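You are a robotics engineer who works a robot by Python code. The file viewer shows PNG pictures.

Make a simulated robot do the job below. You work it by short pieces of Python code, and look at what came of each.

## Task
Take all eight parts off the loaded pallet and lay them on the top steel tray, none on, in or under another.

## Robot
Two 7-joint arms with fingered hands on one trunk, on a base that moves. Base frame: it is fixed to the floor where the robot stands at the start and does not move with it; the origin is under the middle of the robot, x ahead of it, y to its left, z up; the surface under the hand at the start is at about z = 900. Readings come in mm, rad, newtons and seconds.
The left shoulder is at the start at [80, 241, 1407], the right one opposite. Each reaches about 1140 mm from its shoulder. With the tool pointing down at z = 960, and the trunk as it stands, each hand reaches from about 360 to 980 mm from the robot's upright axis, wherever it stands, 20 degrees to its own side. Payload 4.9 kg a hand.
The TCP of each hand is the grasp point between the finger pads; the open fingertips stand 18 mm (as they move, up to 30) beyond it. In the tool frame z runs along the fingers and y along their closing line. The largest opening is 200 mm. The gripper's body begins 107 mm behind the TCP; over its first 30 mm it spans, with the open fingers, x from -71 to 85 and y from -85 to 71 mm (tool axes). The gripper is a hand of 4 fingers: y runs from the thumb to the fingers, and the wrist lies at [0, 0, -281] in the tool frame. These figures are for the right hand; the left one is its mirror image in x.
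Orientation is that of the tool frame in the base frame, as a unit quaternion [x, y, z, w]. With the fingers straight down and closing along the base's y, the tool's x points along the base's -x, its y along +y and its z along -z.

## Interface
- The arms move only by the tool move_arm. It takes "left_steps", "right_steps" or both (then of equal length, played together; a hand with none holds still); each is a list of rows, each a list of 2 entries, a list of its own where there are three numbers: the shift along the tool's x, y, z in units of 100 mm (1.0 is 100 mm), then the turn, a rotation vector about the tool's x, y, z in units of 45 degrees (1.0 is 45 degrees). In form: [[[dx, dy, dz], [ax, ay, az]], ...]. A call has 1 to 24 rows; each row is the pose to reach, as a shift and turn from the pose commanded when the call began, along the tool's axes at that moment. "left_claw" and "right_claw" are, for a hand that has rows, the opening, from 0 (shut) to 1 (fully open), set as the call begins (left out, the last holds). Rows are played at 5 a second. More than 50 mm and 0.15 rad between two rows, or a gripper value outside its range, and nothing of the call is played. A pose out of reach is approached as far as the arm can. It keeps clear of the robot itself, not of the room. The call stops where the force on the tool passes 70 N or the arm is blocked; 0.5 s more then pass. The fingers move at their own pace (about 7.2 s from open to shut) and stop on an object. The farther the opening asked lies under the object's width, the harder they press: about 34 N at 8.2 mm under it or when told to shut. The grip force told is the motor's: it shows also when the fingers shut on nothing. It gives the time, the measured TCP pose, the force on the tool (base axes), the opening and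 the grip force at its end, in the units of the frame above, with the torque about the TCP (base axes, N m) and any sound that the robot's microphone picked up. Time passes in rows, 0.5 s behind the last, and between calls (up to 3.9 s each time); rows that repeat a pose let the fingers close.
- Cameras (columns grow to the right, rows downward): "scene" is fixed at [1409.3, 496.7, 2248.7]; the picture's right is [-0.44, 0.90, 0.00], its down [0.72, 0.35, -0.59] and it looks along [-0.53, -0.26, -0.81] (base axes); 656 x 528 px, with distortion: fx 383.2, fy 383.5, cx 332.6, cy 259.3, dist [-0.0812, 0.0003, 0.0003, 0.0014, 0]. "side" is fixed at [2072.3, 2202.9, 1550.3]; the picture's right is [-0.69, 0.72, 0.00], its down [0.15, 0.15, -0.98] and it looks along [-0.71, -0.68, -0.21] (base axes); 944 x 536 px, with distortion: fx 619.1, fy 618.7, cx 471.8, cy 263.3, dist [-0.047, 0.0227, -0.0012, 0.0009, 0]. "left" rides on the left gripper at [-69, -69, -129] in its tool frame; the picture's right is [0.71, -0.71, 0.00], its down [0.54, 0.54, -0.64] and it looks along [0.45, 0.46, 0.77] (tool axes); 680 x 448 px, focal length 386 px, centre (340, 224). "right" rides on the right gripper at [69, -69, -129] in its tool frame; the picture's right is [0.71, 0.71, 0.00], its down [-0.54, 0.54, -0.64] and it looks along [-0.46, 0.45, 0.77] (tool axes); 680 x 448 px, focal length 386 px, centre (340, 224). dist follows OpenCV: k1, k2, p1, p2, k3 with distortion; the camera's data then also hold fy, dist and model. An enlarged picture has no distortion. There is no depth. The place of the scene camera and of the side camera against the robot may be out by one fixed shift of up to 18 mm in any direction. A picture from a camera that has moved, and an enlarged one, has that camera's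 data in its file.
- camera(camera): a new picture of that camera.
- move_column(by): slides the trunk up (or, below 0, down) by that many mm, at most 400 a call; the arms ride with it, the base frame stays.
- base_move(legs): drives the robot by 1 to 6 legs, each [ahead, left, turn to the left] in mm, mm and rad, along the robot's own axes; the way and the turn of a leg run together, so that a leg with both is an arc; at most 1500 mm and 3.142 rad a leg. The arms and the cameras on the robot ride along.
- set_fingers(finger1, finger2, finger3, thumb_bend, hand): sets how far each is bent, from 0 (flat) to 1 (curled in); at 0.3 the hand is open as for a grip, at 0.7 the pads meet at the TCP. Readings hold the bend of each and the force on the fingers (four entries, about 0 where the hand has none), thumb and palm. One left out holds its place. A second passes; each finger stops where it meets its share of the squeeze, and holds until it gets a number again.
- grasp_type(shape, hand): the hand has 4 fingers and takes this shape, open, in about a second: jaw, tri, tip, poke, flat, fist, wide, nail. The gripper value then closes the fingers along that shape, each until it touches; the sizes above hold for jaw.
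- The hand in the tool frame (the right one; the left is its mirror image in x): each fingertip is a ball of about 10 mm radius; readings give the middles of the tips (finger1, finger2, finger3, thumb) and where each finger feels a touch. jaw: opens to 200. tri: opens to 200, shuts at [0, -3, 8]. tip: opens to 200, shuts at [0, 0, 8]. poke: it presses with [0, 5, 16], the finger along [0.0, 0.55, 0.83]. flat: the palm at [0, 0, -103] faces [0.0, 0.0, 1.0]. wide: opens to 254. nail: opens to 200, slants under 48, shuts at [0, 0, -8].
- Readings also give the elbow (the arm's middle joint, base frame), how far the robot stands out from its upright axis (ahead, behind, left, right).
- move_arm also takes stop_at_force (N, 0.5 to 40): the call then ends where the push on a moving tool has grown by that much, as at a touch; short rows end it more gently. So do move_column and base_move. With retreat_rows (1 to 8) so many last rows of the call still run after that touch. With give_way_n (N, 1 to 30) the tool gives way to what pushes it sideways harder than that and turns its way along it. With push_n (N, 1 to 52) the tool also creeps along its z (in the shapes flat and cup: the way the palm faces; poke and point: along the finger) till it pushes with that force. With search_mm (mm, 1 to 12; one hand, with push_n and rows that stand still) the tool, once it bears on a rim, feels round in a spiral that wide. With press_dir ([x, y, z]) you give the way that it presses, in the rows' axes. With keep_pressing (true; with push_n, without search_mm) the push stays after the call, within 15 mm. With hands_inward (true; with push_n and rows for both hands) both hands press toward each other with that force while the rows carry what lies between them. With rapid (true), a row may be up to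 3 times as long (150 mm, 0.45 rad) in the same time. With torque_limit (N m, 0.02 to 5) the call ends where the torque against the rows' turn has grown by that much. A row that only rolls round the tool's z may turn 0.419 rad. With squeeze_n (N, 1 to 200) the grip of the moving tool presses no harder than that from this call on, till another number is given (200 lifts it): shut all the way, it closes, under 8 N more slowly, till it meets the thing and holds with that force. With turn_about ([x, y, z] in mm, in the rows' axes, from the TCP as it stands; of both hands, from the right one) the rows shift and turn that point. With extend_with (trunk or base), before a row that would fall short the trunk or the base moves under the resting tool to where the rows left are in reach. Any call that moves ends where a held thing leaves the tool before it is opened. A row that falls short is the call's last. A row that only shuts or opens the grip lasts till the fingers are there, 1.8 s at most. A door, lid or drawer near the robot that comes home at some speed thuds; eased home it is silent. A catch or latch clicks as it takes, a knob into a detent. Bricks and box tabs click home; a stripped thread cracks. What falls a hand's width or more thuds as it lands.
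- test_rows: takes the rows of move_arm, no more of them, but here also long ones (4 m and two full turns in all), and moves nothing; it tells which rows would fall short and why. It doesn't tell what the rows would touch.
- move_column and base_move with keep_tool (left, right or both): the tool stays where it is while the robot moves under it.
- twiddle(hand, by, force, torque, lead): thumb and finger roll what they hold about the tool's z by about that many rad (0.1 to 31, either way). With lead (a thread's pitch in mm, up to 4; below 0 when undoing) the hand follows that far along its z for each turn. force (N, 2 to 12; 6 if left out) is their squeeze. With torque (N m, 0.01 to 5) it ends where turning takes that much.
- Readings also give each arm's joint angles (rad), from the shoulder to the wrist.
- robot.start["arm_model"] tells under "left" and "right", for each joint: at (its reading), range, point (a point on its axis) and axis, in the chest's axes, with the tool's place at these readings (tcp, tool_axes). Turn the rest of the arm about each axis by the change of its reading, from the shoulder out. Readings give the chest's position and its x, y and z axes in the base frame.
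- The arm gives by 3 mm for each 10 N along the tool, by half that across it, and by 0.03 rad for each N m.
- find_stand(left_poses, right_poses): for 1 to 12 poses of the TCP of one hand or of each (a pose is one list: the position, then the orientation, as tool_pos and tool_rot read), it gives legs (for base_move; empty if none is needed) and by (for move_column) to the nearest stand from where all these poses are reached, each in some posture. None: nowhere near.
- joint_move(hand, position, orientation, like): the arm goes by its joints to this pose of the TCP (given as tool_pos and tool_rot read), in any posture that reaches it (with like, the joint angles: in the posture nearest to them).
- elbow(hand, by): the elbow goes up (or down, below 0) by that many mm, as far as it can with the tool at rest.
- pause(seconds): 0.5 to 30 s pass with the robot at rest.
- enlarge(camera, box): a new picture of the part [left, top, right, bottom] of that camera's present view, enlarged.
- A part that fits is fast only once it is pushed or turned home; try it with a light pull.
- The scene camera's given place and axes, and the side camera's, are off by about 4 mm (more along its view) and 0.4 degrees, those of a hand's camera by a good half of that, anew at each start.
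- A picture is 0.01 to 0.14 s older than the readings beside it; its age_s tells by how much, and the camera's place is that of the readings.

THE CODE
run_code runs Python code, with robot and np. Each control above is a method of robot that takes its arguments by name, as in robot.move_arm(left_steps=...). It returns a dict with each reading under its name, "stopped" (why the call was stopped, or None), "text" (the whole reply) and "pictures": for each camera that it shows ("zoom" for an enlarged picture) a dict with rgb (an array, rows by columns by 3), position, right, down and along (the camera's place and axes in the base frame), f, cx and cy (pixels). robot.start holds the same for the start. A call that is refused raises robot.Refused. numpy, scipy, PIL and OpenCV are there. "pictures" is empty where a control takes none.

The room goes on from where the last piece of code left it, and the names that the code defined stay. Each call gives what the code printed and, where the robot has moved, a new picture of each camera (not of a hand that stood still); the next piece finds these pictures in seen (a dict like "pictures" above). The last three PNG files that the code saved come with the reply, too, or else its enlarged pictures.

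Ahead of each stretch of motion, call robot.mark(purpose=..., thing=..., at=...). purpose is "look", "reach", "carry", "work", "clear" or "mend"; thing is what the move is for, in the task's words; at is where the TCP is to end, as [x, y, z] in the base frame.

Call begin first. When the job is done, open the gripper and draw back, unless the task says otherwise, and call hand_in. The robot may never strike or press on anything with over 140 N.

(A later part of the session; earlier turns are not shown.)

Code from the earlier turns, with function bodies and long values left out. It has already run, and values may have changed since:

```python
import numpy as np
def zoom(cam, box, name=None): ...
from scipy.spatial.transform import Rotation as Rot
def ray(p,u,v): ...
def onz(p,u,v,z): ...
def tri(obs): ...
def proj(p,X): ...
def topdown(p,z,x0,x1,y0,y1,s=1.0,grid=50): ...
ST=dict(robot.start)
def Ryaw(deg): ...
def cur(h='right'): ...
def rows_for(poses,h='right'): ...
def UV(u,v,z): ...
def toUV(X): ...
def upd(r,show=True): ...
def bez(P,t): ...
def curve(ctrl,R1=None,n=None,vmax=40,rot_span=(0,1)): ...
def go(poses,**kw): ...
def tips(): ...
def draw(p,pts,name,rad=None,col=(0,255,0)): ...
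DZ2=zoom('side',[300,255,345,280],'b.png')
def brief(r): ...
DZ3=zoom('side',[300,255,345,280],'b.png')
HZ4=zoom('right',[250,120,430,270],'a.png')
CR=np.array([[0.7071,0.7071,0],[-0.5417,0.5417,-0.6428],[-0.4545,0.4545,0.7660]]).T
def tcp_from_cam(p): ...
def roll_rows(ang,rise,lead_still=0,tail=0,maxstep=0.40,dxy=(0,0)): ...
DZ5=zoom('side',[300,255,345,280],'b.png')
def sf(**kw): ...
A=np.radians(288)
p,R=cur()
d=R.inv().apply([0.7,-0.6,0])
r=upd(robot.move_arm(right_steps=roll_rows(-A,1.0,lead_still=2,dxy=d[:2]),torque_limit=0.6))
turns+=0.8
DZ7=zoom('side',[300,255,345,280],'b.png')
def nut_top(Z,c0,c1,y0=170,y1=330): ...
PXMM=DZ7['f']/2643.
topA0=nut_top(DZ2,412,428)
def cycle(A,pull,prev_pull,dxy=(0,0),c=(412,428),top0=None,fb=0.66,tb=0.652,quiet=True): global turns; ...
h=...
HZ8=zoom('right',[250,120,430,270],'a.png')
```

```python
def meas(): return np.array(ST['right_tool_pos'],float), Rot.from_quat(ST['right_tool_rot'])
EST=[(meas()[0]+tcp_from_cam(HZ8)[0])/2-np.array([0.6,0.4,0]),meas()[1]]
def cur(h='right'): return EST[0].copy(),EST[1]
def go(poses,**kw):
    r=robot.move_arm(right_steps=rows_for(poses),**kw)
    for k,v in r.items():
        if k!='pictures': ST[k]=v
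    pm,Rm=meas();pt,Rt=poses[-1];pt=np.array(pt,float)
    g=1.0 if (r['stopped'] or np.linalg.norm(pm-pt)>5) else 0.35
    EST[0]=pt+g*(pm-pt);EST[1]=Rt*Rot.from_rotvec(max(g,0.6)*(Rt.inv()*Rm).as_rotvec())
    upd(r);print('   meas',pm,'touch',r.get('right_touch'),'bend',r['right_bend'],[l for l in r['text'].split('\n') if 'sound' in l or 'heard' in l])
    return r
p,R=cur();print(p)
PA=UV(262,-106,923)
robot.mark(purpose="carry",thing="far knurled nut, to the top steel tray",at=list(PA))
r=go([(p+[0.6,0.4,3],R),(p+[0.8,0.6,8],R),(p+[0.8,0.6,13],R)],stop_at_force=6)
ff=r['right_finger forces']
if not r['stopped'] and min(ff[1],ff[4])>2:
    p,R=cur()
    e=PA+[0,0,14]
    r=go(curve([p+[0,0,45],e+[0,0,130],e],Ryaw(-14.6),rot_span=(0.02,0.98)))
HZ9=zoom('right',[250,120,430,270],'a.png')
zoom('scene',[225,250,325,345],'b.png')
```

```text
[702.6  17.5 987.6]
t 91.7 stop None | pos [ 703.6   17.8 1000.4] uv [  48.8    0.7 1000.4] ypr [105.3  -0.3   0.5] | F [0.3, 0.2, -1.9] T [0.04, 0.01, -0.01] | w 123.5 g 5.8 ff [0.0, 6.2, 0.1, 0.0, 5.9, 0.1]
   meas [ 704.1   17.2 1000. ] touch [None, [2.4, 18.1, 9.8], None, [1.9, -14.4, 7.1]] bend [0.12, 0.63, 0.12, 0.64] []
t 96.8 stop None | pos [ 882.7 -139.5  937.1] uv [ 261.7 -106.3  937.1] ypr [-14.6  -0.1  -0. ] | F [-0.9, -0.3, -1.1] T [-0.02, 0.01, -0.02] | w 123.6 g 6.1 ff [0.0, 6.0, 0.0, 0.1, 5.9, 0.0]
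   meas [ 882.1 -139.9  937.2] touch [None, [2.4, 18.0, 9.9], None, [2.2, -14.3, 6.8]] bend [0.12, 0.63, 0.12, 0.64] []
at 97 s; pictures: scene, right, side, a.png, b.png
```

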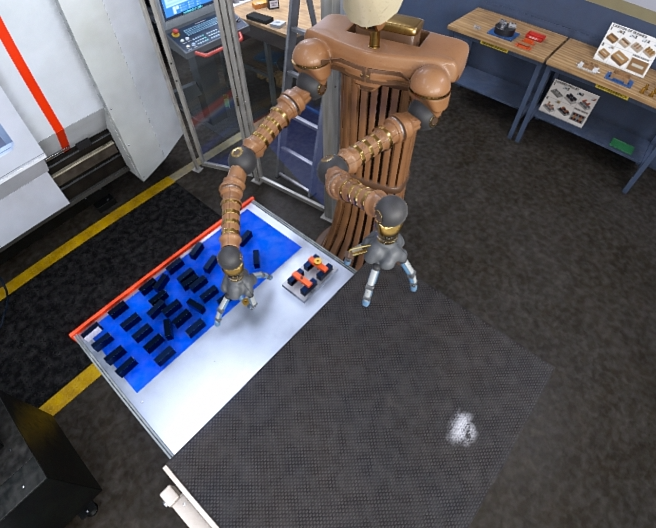

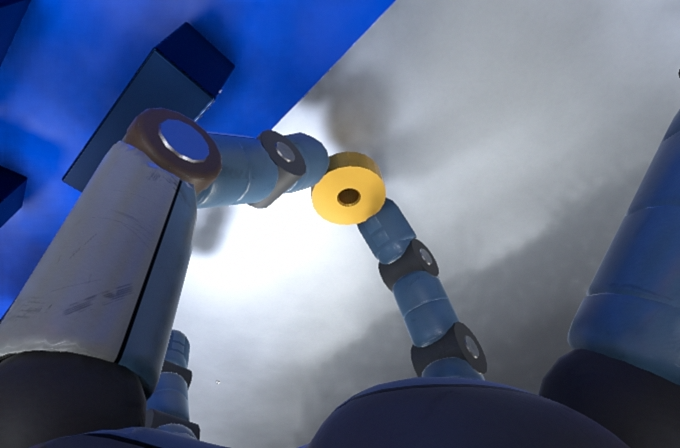

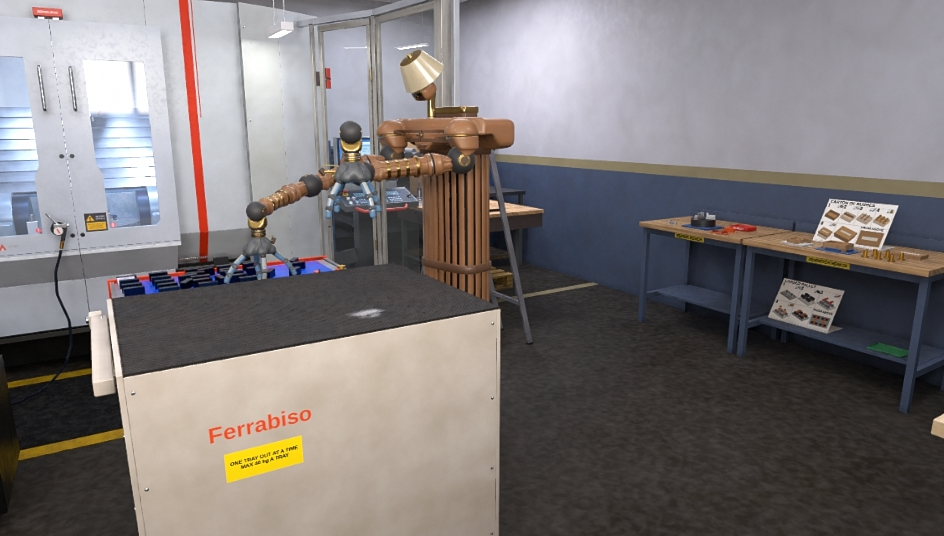

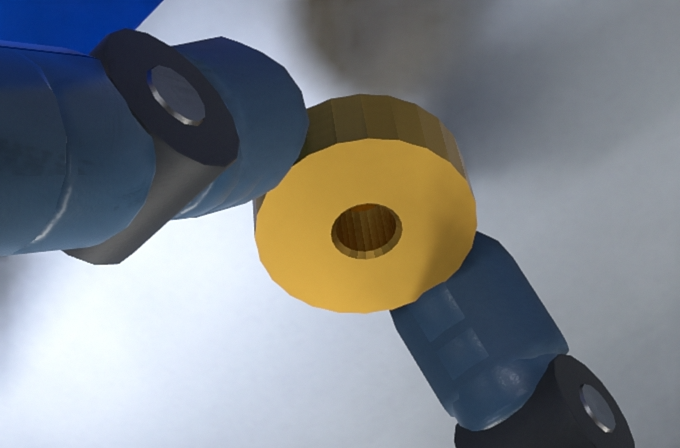

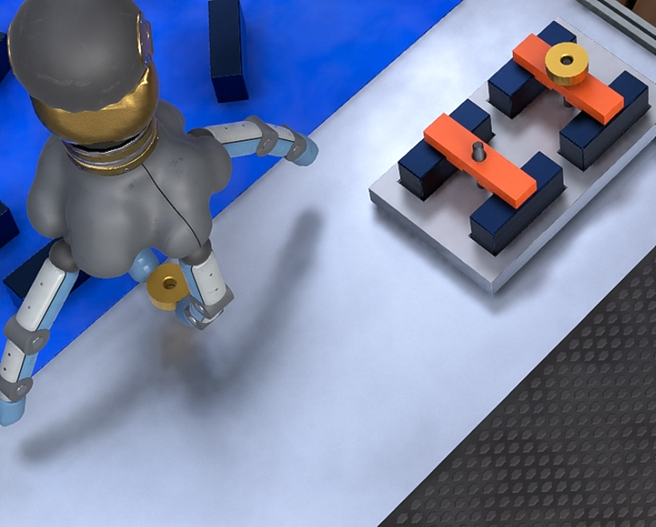

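```python
def lower(zend,step=3,f=2.5,xy=None,**kw):
    p,R=cur();n=int(np.ceil((p[2]-zend)/step))
    return go([(np.r_[p[:2] if xy is None else p[:2]+(np.array(xy)-p[:2])*min(1,(i+1)/3),p[2]+(zend-p[2])*(i+1)/n],R) for i in range(n)],stop_at_force=f,**kw)
r=lower(914)
brief(r)
```

```text
t 98.8 stop stopped in row 7 (right hand): the force on the tool changed by as much as was asked; the commanded pose now lies on the row's line, as far along as the tool got | pos [ 881.2 -140.1  923.3] uv [ 260.5 -107.3  923.3] ypr [-14.6  -0.2  -0. ] | F [-0.1, -1.2, 1.0] T [-0.04, 0.02, -0.03] | w 124.8 g 4.2 ff [0.1, 3.7, 0.0, 0.0, 3.7, 0.0]
   meas [ 881.2 -140.1  923.3] touch [None, [2.2, 14.8, 9.3], None, [1.6, -17.2, 10.0]] bend [0.12, 0.65, 0.12, 0.66] []
time: 98.8
right_tool_pos: [881.2, -140.1, 923.3]
right_tool_rot: [0.127, 0.992, 0.0, 0.002]
right_ft_force: [-0.1, -1.2, 1.0]
right_wrist_torque: [-0.04, 0.02, -0.03]
right_width: 124.8
right_grasp_force: 4.2
right_bend: [0.12, 0.65, 0.12, 0.66]
right_finger forces: [0.1, 3.7, 0.0, 0.0, 3.7, 0.0]
right_fingertips: [[136.1, 0.5, -8.2], [0.8, 21.7, 8.9], [-135.6, 0.3, -8.0], [0.5, -24.7, 10.4]]
right_touch: [-, [2.2, 14.8, 9.3], -, [1.6, -17.2, 10.0]]
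right_joint angles: [0.272, 1.283, -1.504, 0.81, 1.309, -1.414, -0.768]
right joints allow a turn about the tool's z of: [3.84, -2.094]
stopped in row 7 (right hand): the force on the tool changed by as much as was asked; the commanded pose now lies on the row's line, as far along as the tool got
at 99 s; pictures: scene, right, side
```

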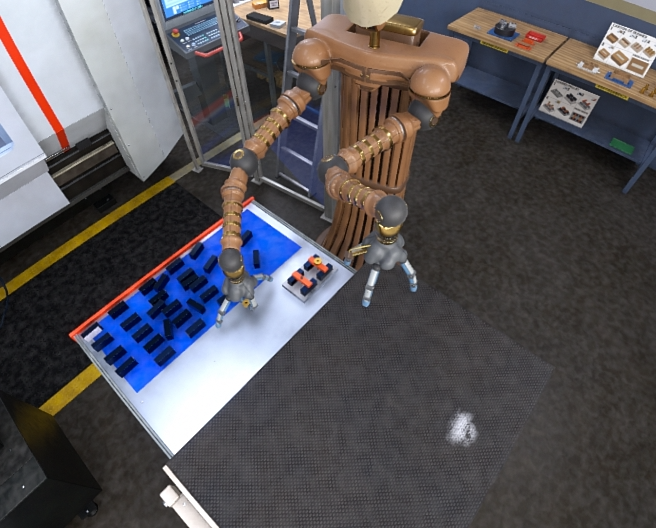

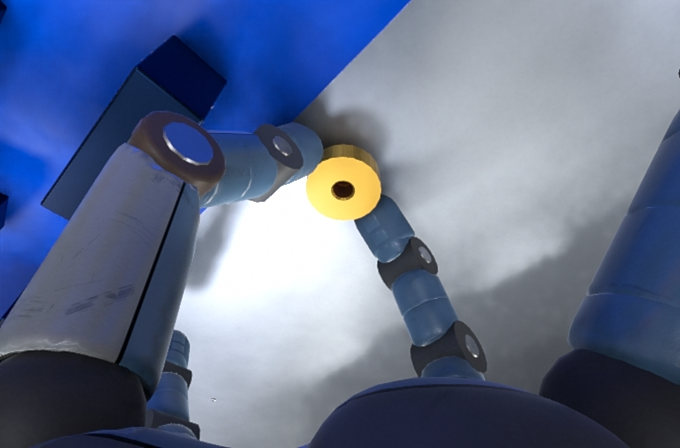

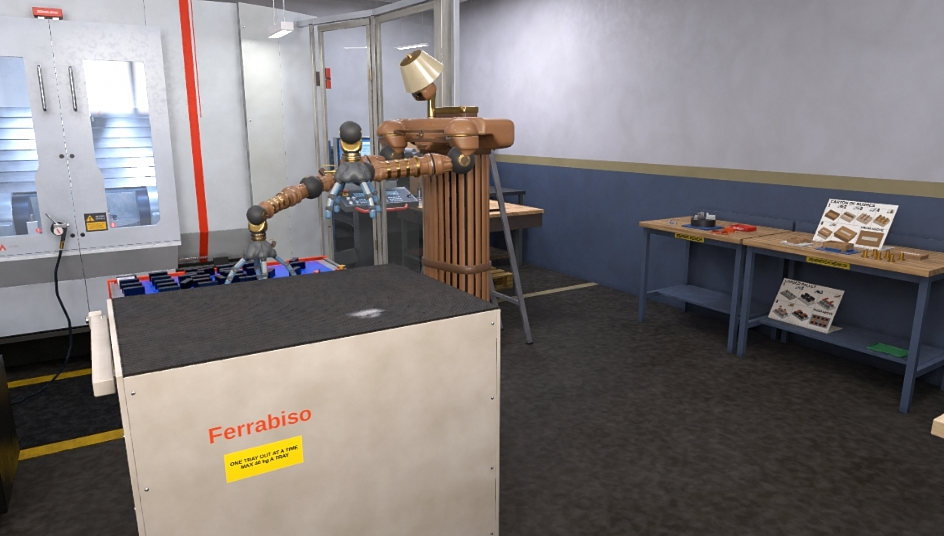

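```python
ZT=901.5
OB={'plate':(0,0,100,62,918),'cab':(300,562,700,400,997),'rail':(-137,0,11,600,923),
    'studA':(48,0,4,4,972),'studB':(-48,0,4,4,972),'nutB':(-48,0,16,16,976),
    'clampA':(48,0,11.5,46,959),'clampB':(-48,0,11.5,46,959),
    'bA+':(48,36,37,11.5,947),'bA-':(48,-36,37,11.5,947),'bB+':(-48,36,37,11.5,947),'bB-':(-48,-36,37,11.5,947),
    'f1':(500,-370,250,200,939),'f2':(140,-390,110,200,939),'nutA':(258.5,-108.5,16,16,919)}
def hand_pts(idle=(136,-8),pin=32):
    P=[]
    for s in (1,-1):
        for t in np.linspace(0,1,14): P.append([s*(idle[0]+(57-idle[0])*t),0,idle[1]+(-100-idle[1])*t])
        for y,z in [(0,9),(7,0),(15,-10),(20,-25),(24,-42),(24,-70)]: P.append([0,s*(pin+y),z])
    return np.array(P,float)
def clear(poses,skip=(),held=None,**kw):
    H=hand_pts(**kw);rad=np.full(len(H),11.5)
    if held is not None:
        hx,hy,z1=held;G=np.array([[x,y,z1] for x in np.linspace(-hx,hx,9) for y in np.linspace(-hy,hy,5)]);H=np.vstack([H,G]);rad=np.r_[rad,np.zeros(len(G))]
    out={};ps=[cur()]+list(poses)
    for i in range(len(poses)):
        for t in (0.33,0.67,1):
            p=np.array(ps[i][0])*(1-t)+np.array(ps[i+1][0])*t;R=ps[i][1]*Rot.from_rotvec(t*(ps[i][1].inv()*ps[i+1][1]).as_rotvec())
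            W=np.array([toUV(x) for x in p+R.apply(H)])
            for k,(u,v,hu,hv,zt) in OB.items():
                if k in skip: continue
                d=np.linalg.norm(np.maximum(0,np.stack([abs(W[:,0]-u)-hu,abs(W[:,1]-v)-hv,W[:,2]-zt],1)),axis=1)-rad
                if k not in out or d.min()<out[k][0]: out[k]=(round(float(d.min()),1),i+1)
    return {k:v for k,v in out.items() if v[0]<20},len(poses)
def path(ctrl,yaw0,yaw1,n=None,vmax=40,rot_span=(0,1),rmax=0.147):
    p0,R0_=cur()
    t=np.linspace(0,1,400);C=bez([p0]+list(ctrl),t)
    s=np.r_[0,np.cumsum(np.linalg.norm(np.diff(C,axis=0),axis=1))];L=s[-1]
    E=(Ryaw(yaw0).inv()*R0_).as_rotvec()
    def make(n):
        k=np.arange(1,n+1)/n; e=0.5-0.5*np.cos(np.pi*k); e=0.7*e+0.3*k
        P=np.stack([np.interp(e*L,s,C[:,i]) for i in range(3)],1)
        w=np.clip((k-rot_span[0])/(rot_span[1]-rot_span[0]),0,1)
        return P,w,[(P[i],Ryaw(yaw0+(yaw1-yaw0)*w[i])*Rot.from_rotvec(E*(1-k[i]))) for i in range(n)]
    if n is None:
        for n in range(2,25):
            P,w,ps=make(n)
            if np.linalg.norm(np.diff(np.vstack([p0,P]),axis=0),axis=1).max()<=vmax and np.diff(np.r_[0,w]).max()*np.radians(abs(yaw1-yaw0))<=rmax: break
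    return make(n)[2]
EST[0]=(np.array([882.7,-139.5,923.3])+meas()[0]+tcp_from_cam(seen['right'])[0])/3;print(EST[0])
p,R=cur()
GB=np.array([608.8,41.7,981.5])
P=path([p+[0,0,120],p+[-40,0,120],GB+[40,-10,70],GB+[0,0,80],GB],-14.6,-176,rot_span=(0.12,0.96))
print(clear(P));print(robot.test_rows(right_steps=rows_for(P))['text'])
print(np.array([toUV(q[0]) for q in P]))
```

```text
[ 881.6 -140.   923. ]
({'studB': (15.4, 23), 'nutB': (2.7, 23), 'clampB': (2.0, 23), 'bB+': (14.0, 23), 'bB-': (14.0, 23), 'f1': (4.2, 1), 'nutA': (3.1, 1)}, 23)
every row is in reach
right fingertips at the last pose, as now bent (base frame): [[746.0, 52.0, 988.0], [613.0, 21.0, 972.0], [475.0, 34.0, 989.0], [609.0, 68.0, 970.0]]
[[ 260.7 -107.1  930.1]
 [ 260.4 -107.2  940. ]
 [ 259.4 -107.2  952.6]
 [ 256.8 -107.1  967.7]
 [ 251.1 -106.2  984.4]
 [ 240.3 -103.8 1000.8]
 [ 223.9  -99.2 1014.4]
 [ 203.7  -92.7 1024.3]
 [ 181.4  -84.9 1031.5]
 [ 157.7  -76.2 1036.6]
 [ 133.3  -66.9 1040.2]
 [ 108.7  -57.4 1042.7]
 [  84.3  -47.8 1044.2]
 [  60.3  -38.4 1044.7]
 [  37.2  -29.4 1044.2]
 [  15.4  -21.1 1042.5]
 [  -4.8  -13.6 1039. ]
 [ -22.7   -7.3 1033. ]
 [ -36.7   -2.9 1023.4]
 [ -44.8   -0.7 1010.7]
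 [ -47.9   -0.2  998.5]
 [ -48.8   -0.1  988.6]
 [ -49.    -0.   981.5]]
at 99 s; pictures: scene, side
```

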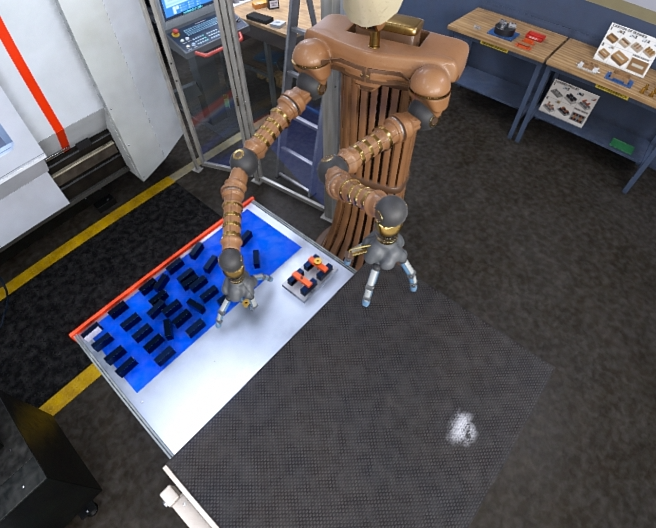

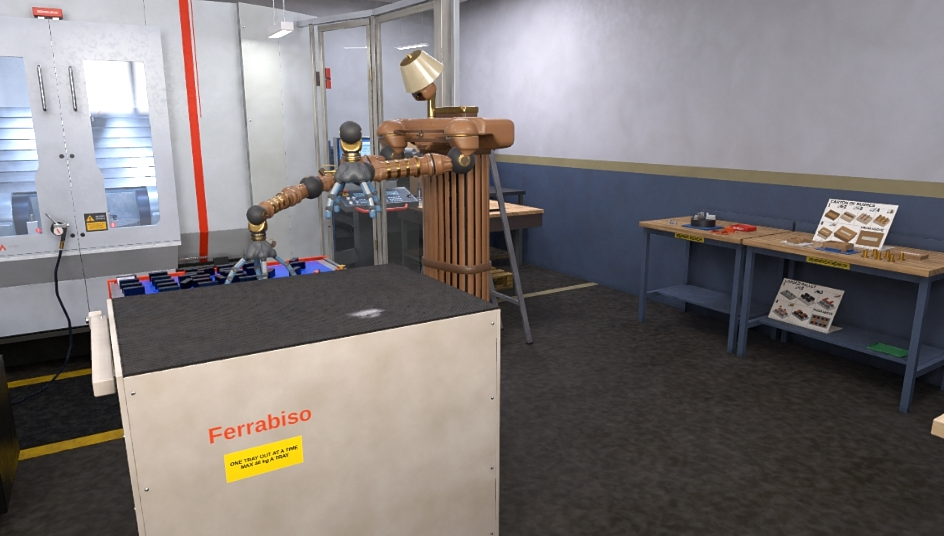

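```python
robot.mark(purpose="clear",thing="far knurled nut, laid on the tray",at=list(cur()[0]))
sf(finger2=0.608,thumb_bend=0.608)
robot.mark(purpose="reach",thing="near knurled nut on the loaded pallet",at=list(GB))
r=go(P,squeeze_n=40)
brief(r)
HB1=zoom('right',[250,120,430,270],'a.png')
DB1=zoom('side',[300,255,345,280],'b.png')
def in_tool(Z,u,v,z):
    x=(u-Z['cx'])/Z['f'];y=(v-Z['cy'])/Z['f'];d=CR@np.array([x,y,1]);o=np.array([69,-69,-129.])
    return o+d*(z-o[2])/d[2]
print(tcp_from_cam(HB1))
```

```text
t 100.1 stop None | pos [ 881.6 -140.   923. ] uv [ 260.8 -107.1  923. ] ypr [-14.6  -0.2  -0. ] | F [0.5, 0.5, 0.2] T [0.0, 0.04, 0.0] | w 127.0 g 0.3 ff [0.1, 0.1, 0.0, 0.0, 0.5, 0.0]
   tips [[136.1, 0.5, -8.2], [-0.5, 33.6, 8.9], [-135.6, 0.3, -8.0], [0.1, -34.3, 8.1]] touch [None, None, None, [-0.3, -61.9, -15.5]]
t 105.9 stop None | pos [609.6  41.9 981.5] uv [-48.2   0.4 981.5] ypr [-176.1    0.1    0.1] | F [-0.6, 0.0, 0.2] T [-0.01, 0.01, 0.01] | w 126.8 g 0.2 ff [0.0, 0.0, 0.0, 0.0, 0.0, 0.1]
   meas [611.2  42.3 981.4] touch None bend [0.12, 0.6, 0.12, 0.6] []
time: 105.9
right_tool_pos: [611.2, 42.3, 981.4]
right_tool_rot: [0.999, 0.034, -0.002, -0.001]
right_ft_force: [-0.6, 0.0, 0.2]
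right_wrist_torque: [-0.01, 0.01, 0.01]
right_width: 126.8
right_grasp_force: 0.2
right_bend: [0.12, 0.6, 0.12, 0.6]
right_finger forces: [0.0, 0.0, 0.0, 0.0, 0.0, 0.1]
right_fingertips: [[136.1, 0.5, -8.2], [0.0, 34.5, 8.5], [-135.6, 0.3, -8.0], [-0.7, -35.0, 8.4]]
right_joint angles: [0.365, 1.122, -1.475, 1.756, 1.141, -1.735, 2.836]
right joints allow a turn about the tool's z of: [0.349, -5.934]
(array([611.8,  43.1, 980.1]), array([-176.1,    0.3,    0. ]))
at 106 s; pictures: scene, right, side, a.png, b.png
```

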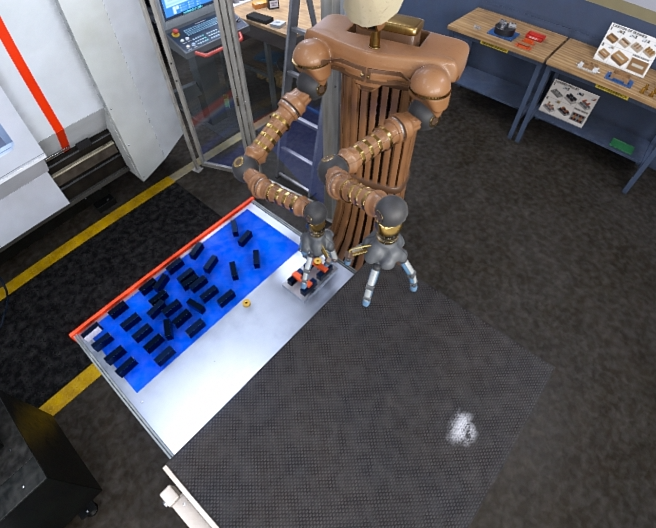

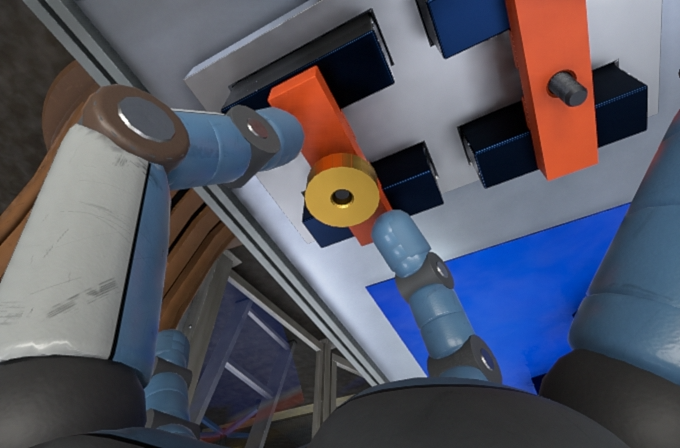

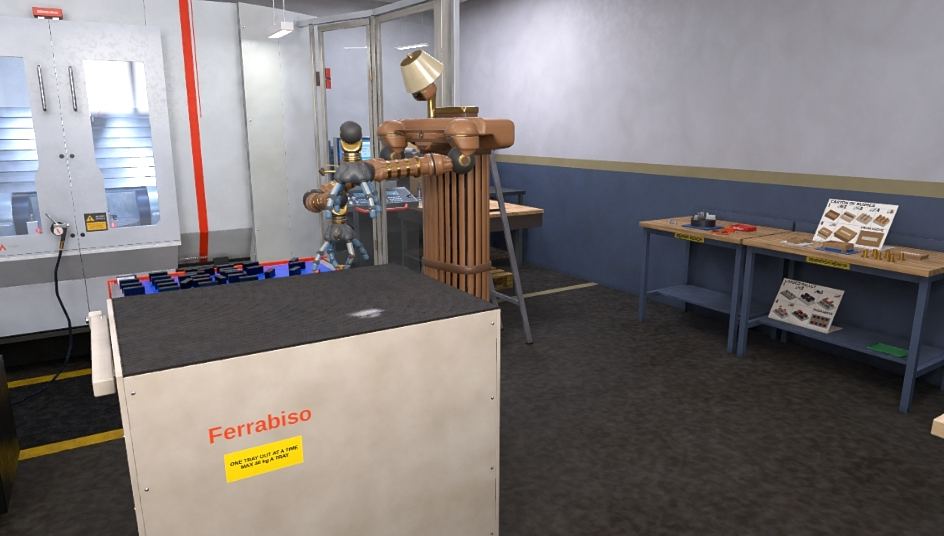

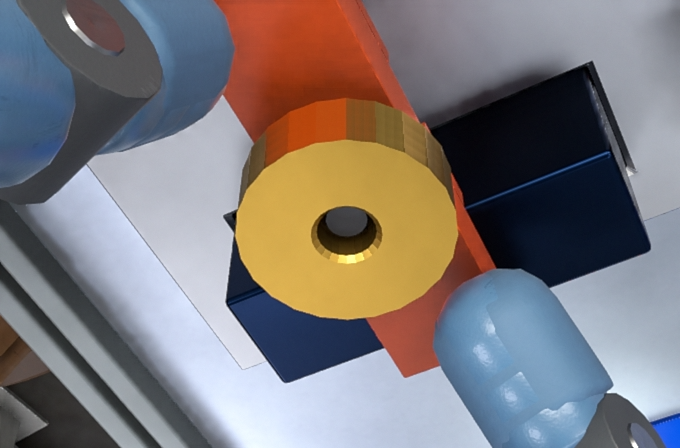

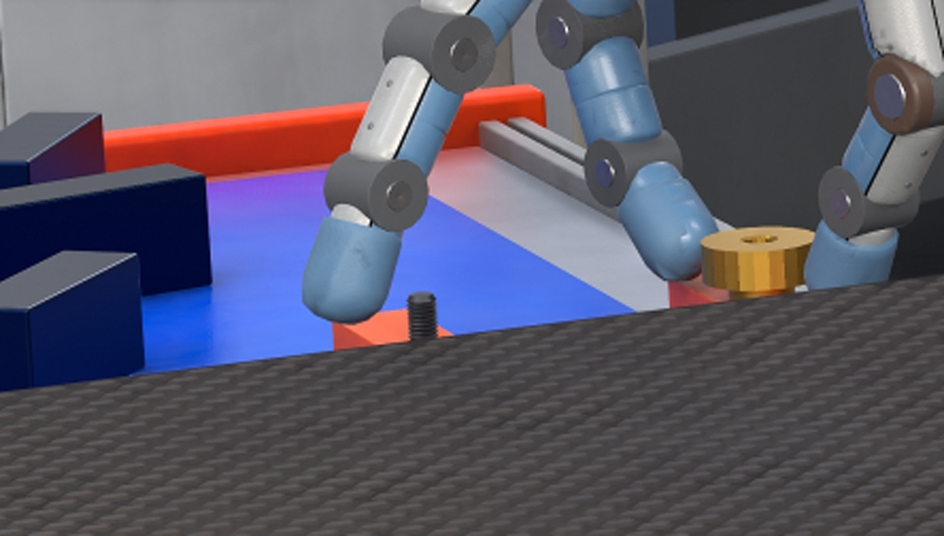

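```python
CB=(752,768)
topB0=nut_top(DB1,*CB);print(topB0,nut_top(DZ2,*CB))
robot.mark(purpose="work",thing="near knurled nut: unscrew it from its stud",at=[610,42,987])
r=sf(finger2=0.68,thumb_bend=0.668)
A=np.radians(300)
st=np.r_[0,0,0.05,0.12,0.25,np.full(11,0.4),0.27,0.146];e=np.cumsum(st)/st.sum()
rows=[[[0,0,float(-1.04*k/100)],[0,0,float(-A*k/(np.pi/4))]] for k in e]
r=upd(robot.move_arm(right_steps=rows,torque_limit=0.8));turns=A/2/np.pi
brief(r)
Z=zoom('side',[300,255,345,280],'b.png');print((topB0-nut_top(Z,*CB))/PXMM)
HB2=zoom('right',[250,120,430,270],'a.png')
```

```text
226.675 226.56646525679758
t 107.1 stop None | pos [609.6  41.9 981.5] uv [-48.2   0.4 981.5] ypr [-176.1    0.1    0.1] | F [-0.5, 1.2, 3.2] T [-0.28, -0.03, 0.02] | w 123.9 g 12.3 ff [0.0, 14.4, 0.0, 0.1, 9.9, 0.1]
   tips [[136.1, 0.5, -8.2], [0.1, 23.1, 11.3], [-135.6, 0.3, -8.0], [0.3, -22.0, 7.8]] touch [None, [0.5, 19.1, 16.5], None, [0.8, -15.0, 7.1]]
t 110.6 stop stopped in row 13 (right hand): the held thing left the tool; the commanded pose is now the measured one | pos [609.6  41.9 981.5] uv [-48.2   0.4 981.5] ypr [-176.1    0.1    0.1] | F [5.3, -2.3, -1.9] T [0.14, -0.1, -0.13] | w 123.5 g 7.8 ff [0.0, 8.4, 0.1, 0.1, 7.4, 0.0]
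time: 110.6
right_tool_pos: [616.0, 39.6, 980.8]
right_tool_rot: [-0.056, 0.998, -0.001, 0.006]
right_ft_force: [5.3, -2.3, -1.9]
right_wrist_torque: [0.14, -0.1, -0.13]
right_width: 123.5
right_grasp_force: 7.8
right_bend: [0.12, 0.64, 0.12, 0.65]
right_finger forces: [0.0, 8.4, 0.1, 0.1, 7.4, 0.0]
right_fingertips: [[136.1, 0.5, -8.2], [-12.3, 20.6, 11.9], [-135.6, 0.3, -8.0], [-0.1, -19.2, 7.1]]
right_touch: [-, [-6.1, 19.4, 18.3], -, [1.4, -11.4, 6.5]]
right_joint angles: [0.361, 1.401, -1.728, 1.761, 1.354, -1.45, -0.257]
right joints allow a turn about the tool's z of: [3.491, -2.618]
stopped in row 13 (right hand): the held thing left the tool; the commanded pose is now the measured one
18.26162867393652
at 111 s; pictures: scene, right, side, b.png, a.png
```

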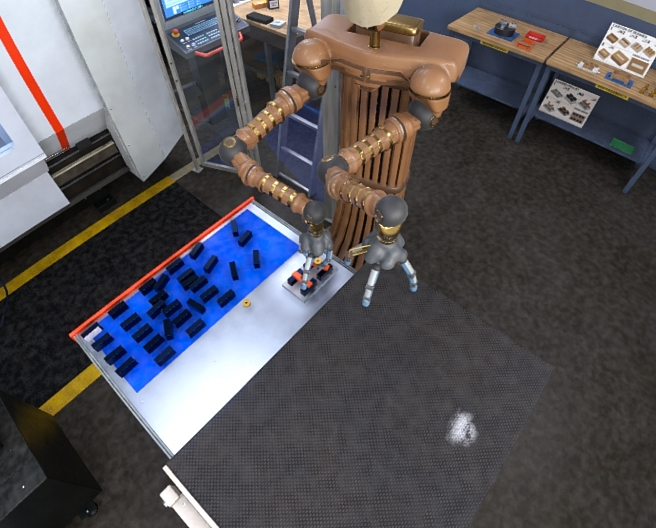

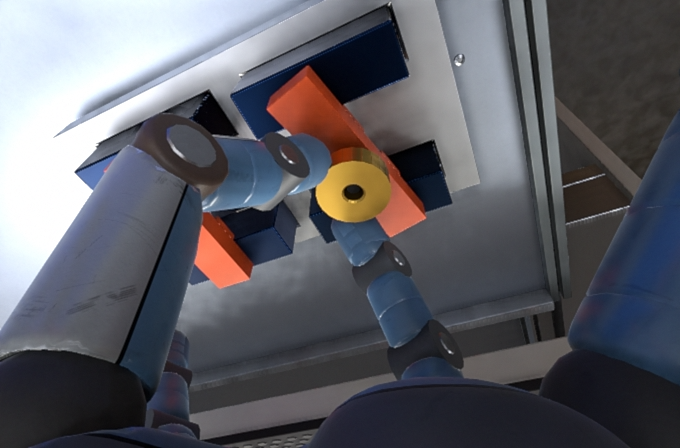

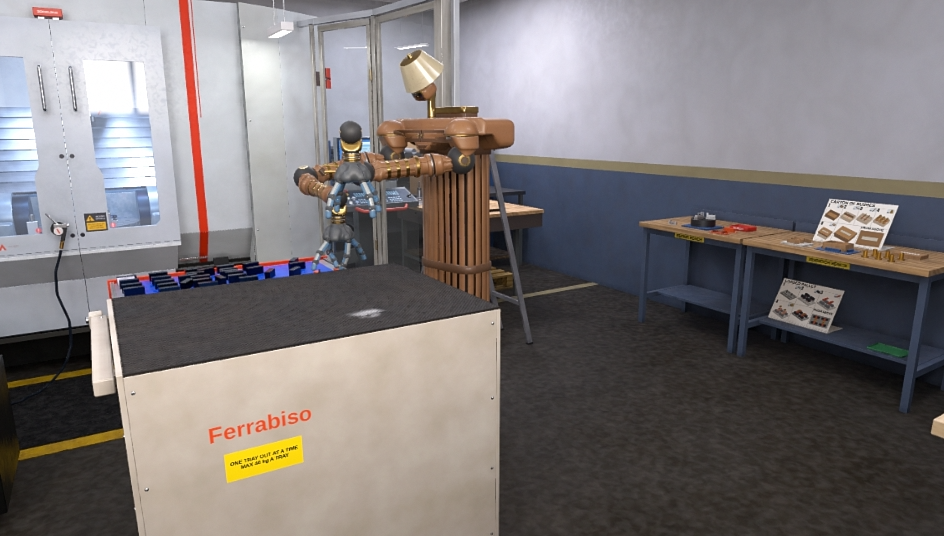

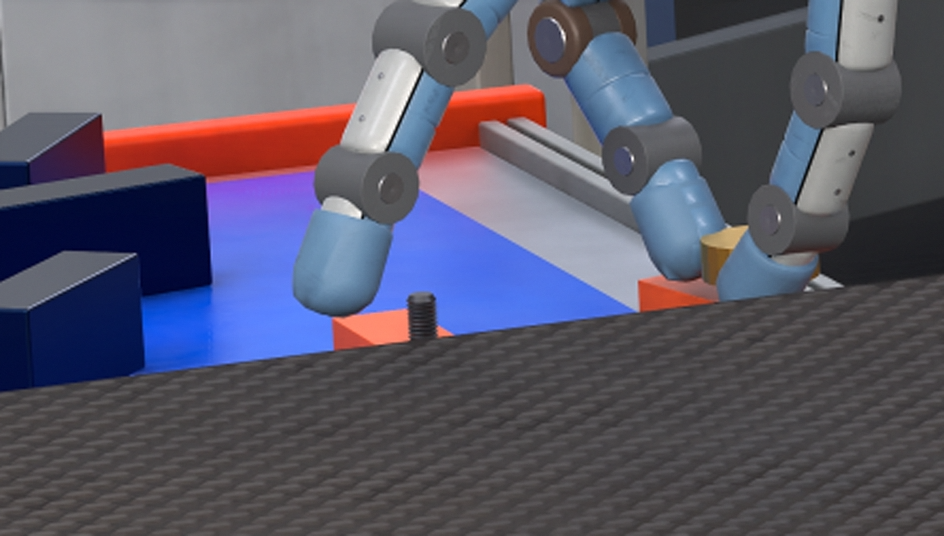

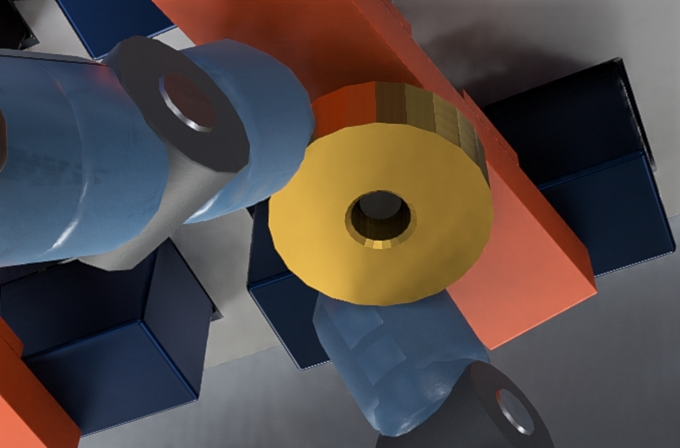

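```python
turns=0.5
robot.mark(purpose="mend",thing="near knurled nut: seat the pinch higher",at=[611,42,984])
r=sf(finger2=0.612,thumb_bend=0.612)
print(meas()[0])
HB3=zoom('right',[250,120,430,270],'a.png');print(tcp_from_cam(HB3))
Z=zoom('side',[300,255,345,280],'b.png')
zoom('scene',[262,230,342,305],'c.png')
```

```text
t 112.0 stop None | pos [609.6  41.9 981.5] uv [-48.2   0.4 981.5] ypr [-176.1    0.1    0.1] | F [0.9, 0.0, -0.8] T [0.01, -0.05, 0.05] | w 125.3 g 0.1 ff [0.1, 0.0, 0.1, 0.0, 0.0, 0.1]
   tips [[136.1, 0.5, -8.2], [-20.7, 21.7, 11.5], [-135.6, 0.3, -8.0], [-0.1, -29.6, 6.9]] touch None
[614.   40.9 979.9]
(array([614.3,  41.2, 981.9]), array([ 6.8, -0.3, -0.1]))
at 112 s; pictures: scene, side, a.png, b.png, c.png
```

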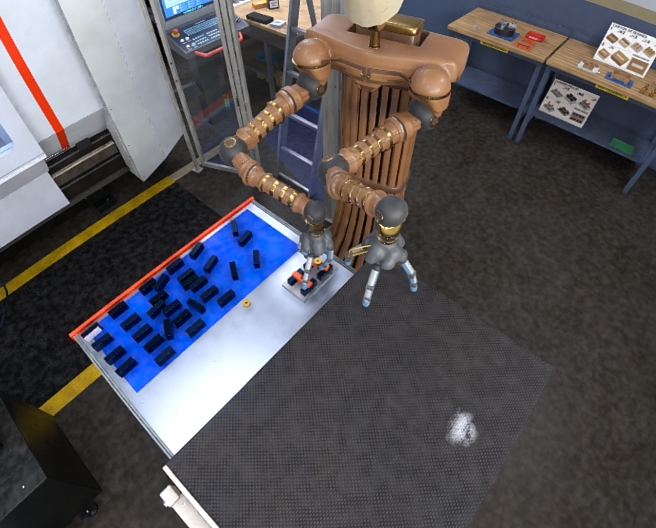

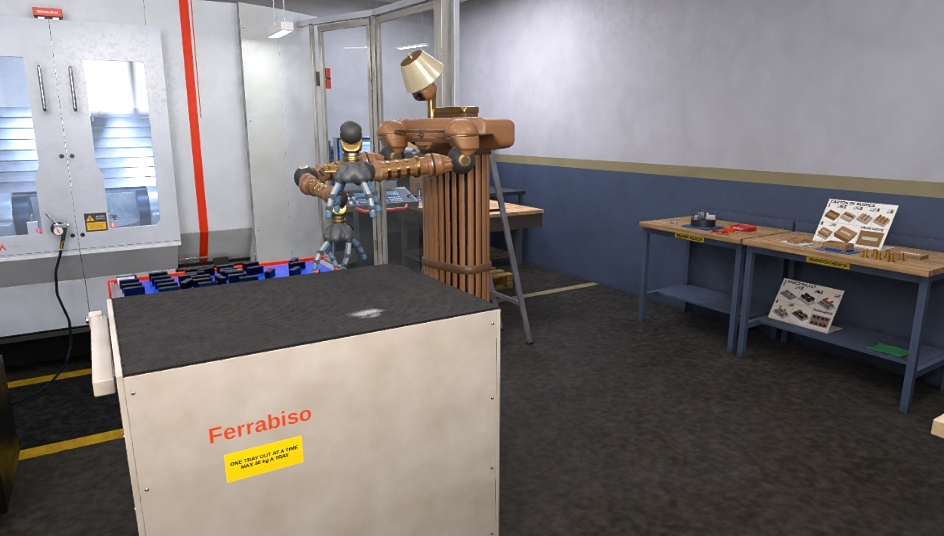

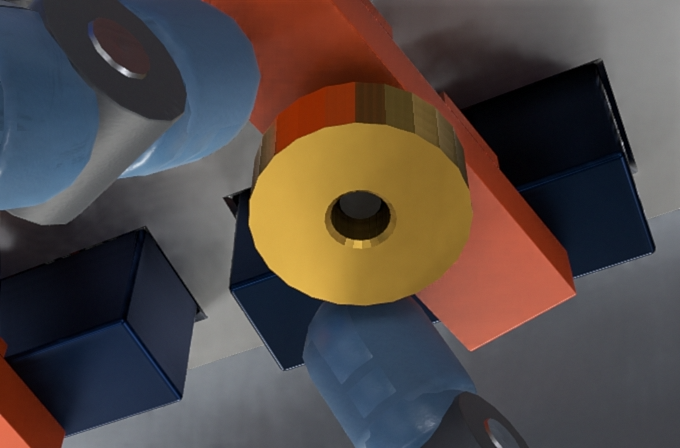

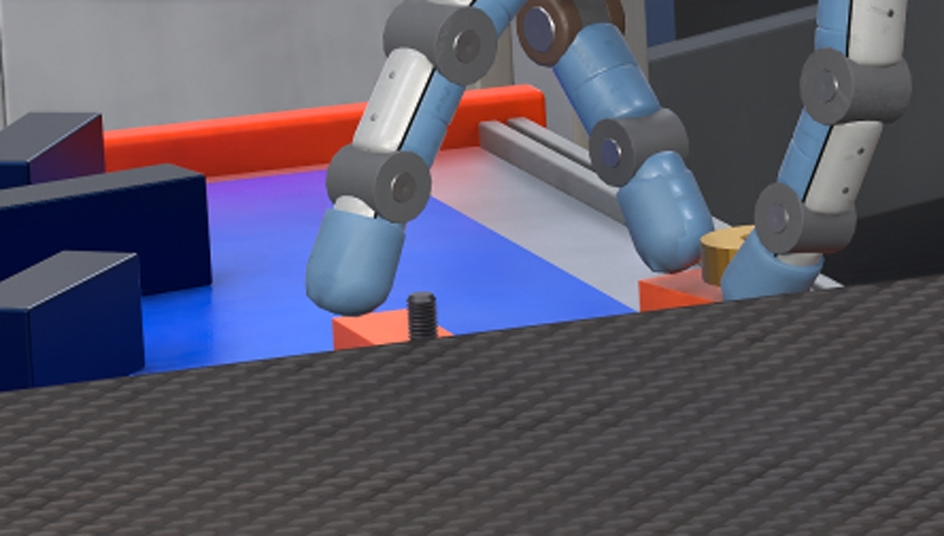

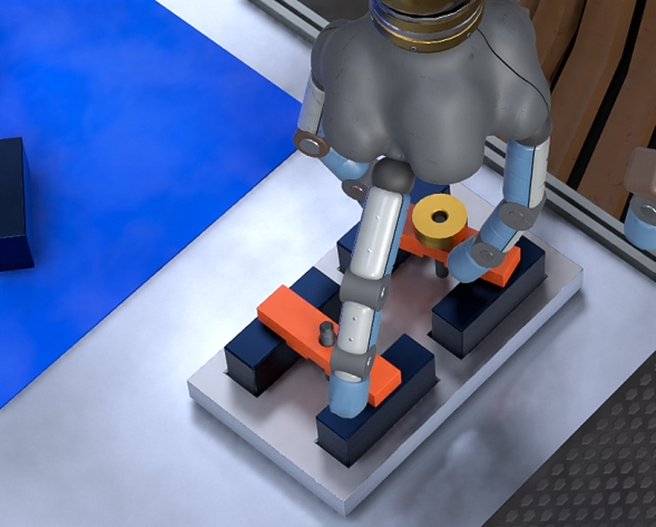

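```python
d=in_tool(HB3,361,218,5.5);print(d,in_tool(HB1,347,234,5.8),in_tool(HZ4,347,232,5.2))
EST[0],EST[1]=meas()
rows=roll_rows(np.radians(182.5),1.5,maxstep=0.34)
rows=[[[0,0,0],[0,0,0]]]+rows;n=len(rows)
for i,rw in enumerate(rows):
    k=min(1,(i+1)/4);rw[0][0]=float(d[0]*0.8*k/100);rw[0][1]=float(d[1]*0.8*k/100)
    rw[0][2]-=0.04*min(1,(i+1)/1.5,(n-1-i)/3)
robot.mark(purpose="work",thing="near knurled nut: unscrew it from its stud",at=[611,42,987])
r=robot.move_arm(right_steps=rows,squeeze_n=14);upd(r,False);brief(r)
HB4=zoom('right',[250,120,430,270],'a.png');print(tcp_from_cam(HB4))
Z=zoom('side',[300,255,345,280],'b.png');print((topB0-nut_top(Z,*CB))/PXMM)
```

```text
[3.5 0.7 5.5] [-0.1  1.5  5.8] [0.5 0.9 5.2]
time: 114.9
right_tool_pos: [611.3, 40.5, 982.1]
right_tool_rot: [0.999, 0.036, 0.003, -0.001]
right_ft_force: [0.1, -0.3, 0.0]
right_wrist_torque: [0.02, -0.03, 0.03]
right_width: 126.2
right_grasp_force: 0.1
right_bend: [0.12, 0.61, 0.12, 0.61]
right_finger forces: [0.1, 0.1, 0.1, 0.1, 0.1, 0.0]
right_fingertips: [[136.1, 0.5, -8.2], [0.4, 31.4, 7.6], [-135.6, 0.3, -8.0], [-0.2, -31.5, 8.3]]
right_joint angles: [0.368, 1.114, -1.468, 1.768, 1.124, -1.747, 2.834]
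right joints allow a turn about the tool's z of: [0.349, -5.934]
(array([610.8,  42.2, 981.3]), array([-175.9,   -0.3,   -0. ]))
0.6344797396892046
at 115 s; pictures: scene, right, side, a.png, b.png
```

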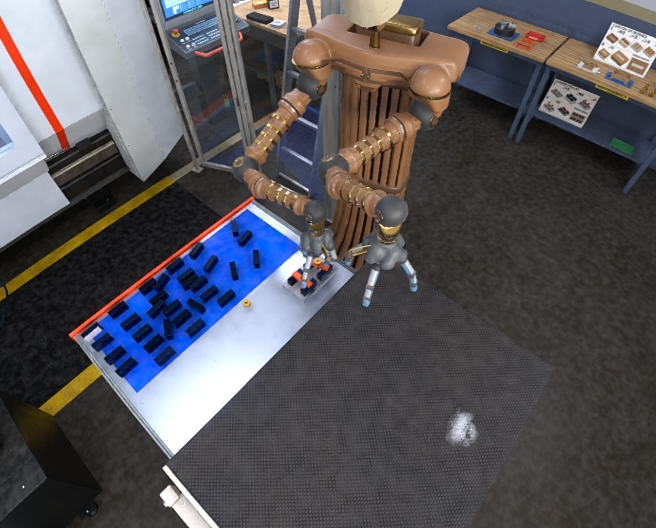

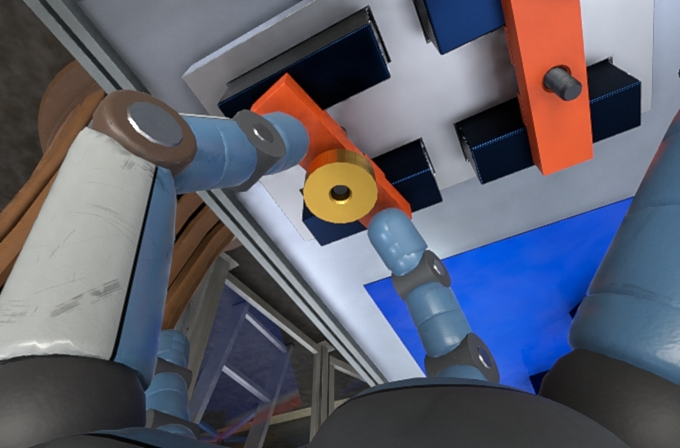

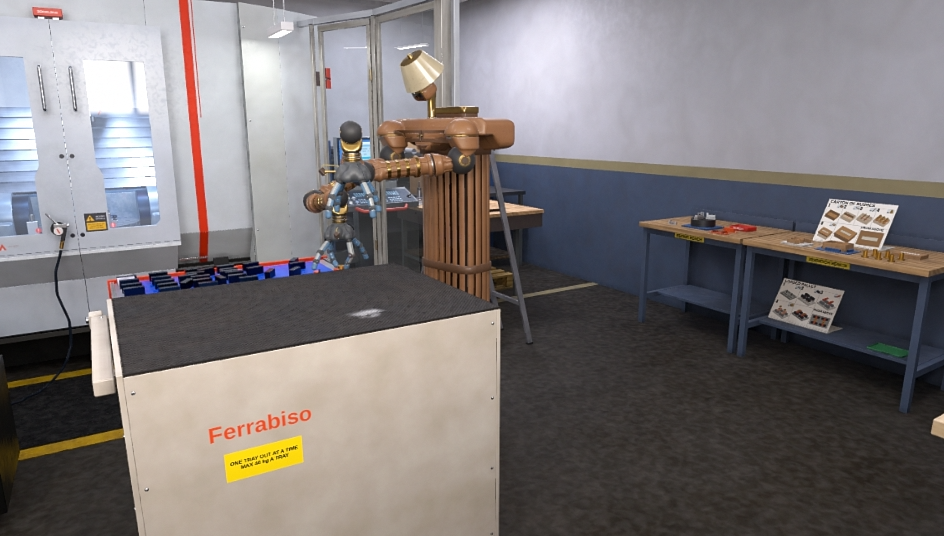

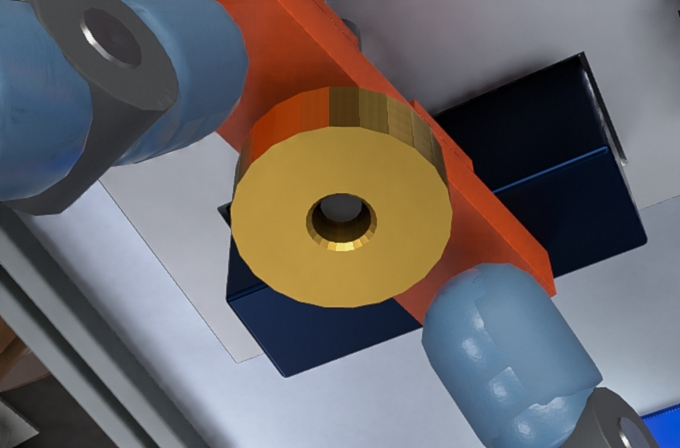

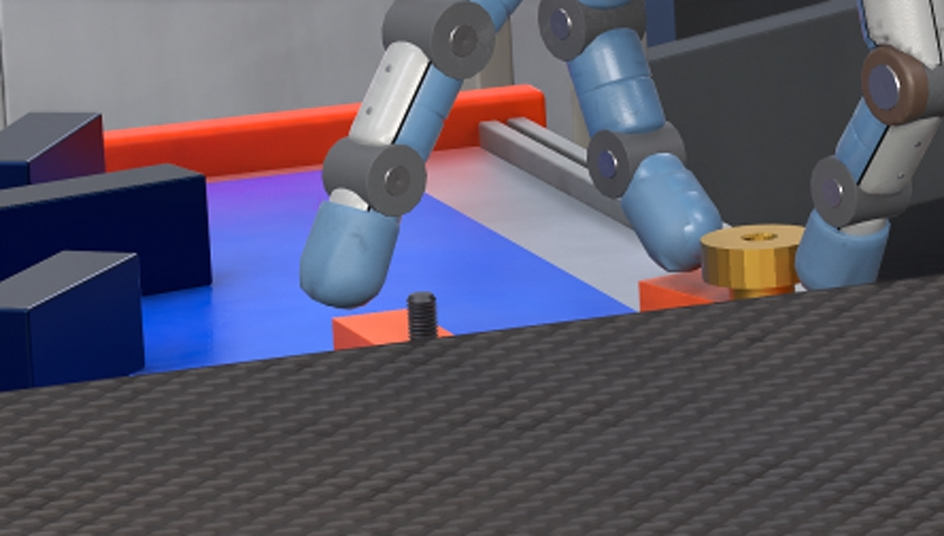

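```python
def sync(): EST[0],EST[1]=meas()
A=np.radians(282)
sf(finger2=0.66,thumb_bend=0.652)
r=robot.move_arm(right_steps=roll_rows(-A,1.25*A/2/np.pi,lead_still=1),torque_limit=0.6);upd(r,False);sync();upd(r);turns+=A/2/np.pi
print(r['right_fingertips'],r.get('right_touch'))
Z=zoom('side',[300,255,345,280],'b.png');h=(topB0-nut_top(Z,*CB))/PXMM;print(turns,h)
HB5=zoom('right',[250,120,430,270],'a.png')
```

```text
t 116.2 stop None | pos [614.   40.9 979.9] uv [-43.7   0.5 979.9] ypr [ 6.8 -0.2 -0.2] | F [-0.7, 2.6, 0.8] T [-0.02, -0.01, 0.04] | w 124.1 g 3.8 ff [0.0, 2.5, 0.0, 0.0, 5.4, 0.0]
   tips [[136.1, 0.5, -8.2], [-0.2, 24.1, 9.7], [-135.6, 0.3, -8.0], [0.4, -22.7, 8.5]] touch [None, [-0.8, 16.4, 10.5], None, [0.9, -15.1, 9.4]]
t 119.7 stop None | pos [611.   41.5 983.6] uv [-46.8   0.3 983.6] ypr [106.5  -0.3  -0. ] | F [-1.9, 3.8, 0.1] T [0.02, 0.08, -0.02] | w 124.4 g 5.0 ff [0.1, 4.9, 0.0, 0.0, 4.7, 0.0]
[[136.1, 0.5, -8.2], [-0.2, 21.6, 9.2], [-135.6, 0.3, -8.0], [-0.3, -24.0, 8.5]] [None, [0.5, 14.6, 9.3], None, [-0.3, -15.1, 9.3]]
1.2833333333333332 1.6616754101722595
at 120 s; pictures: scene, right, side, b.png, a.png
```

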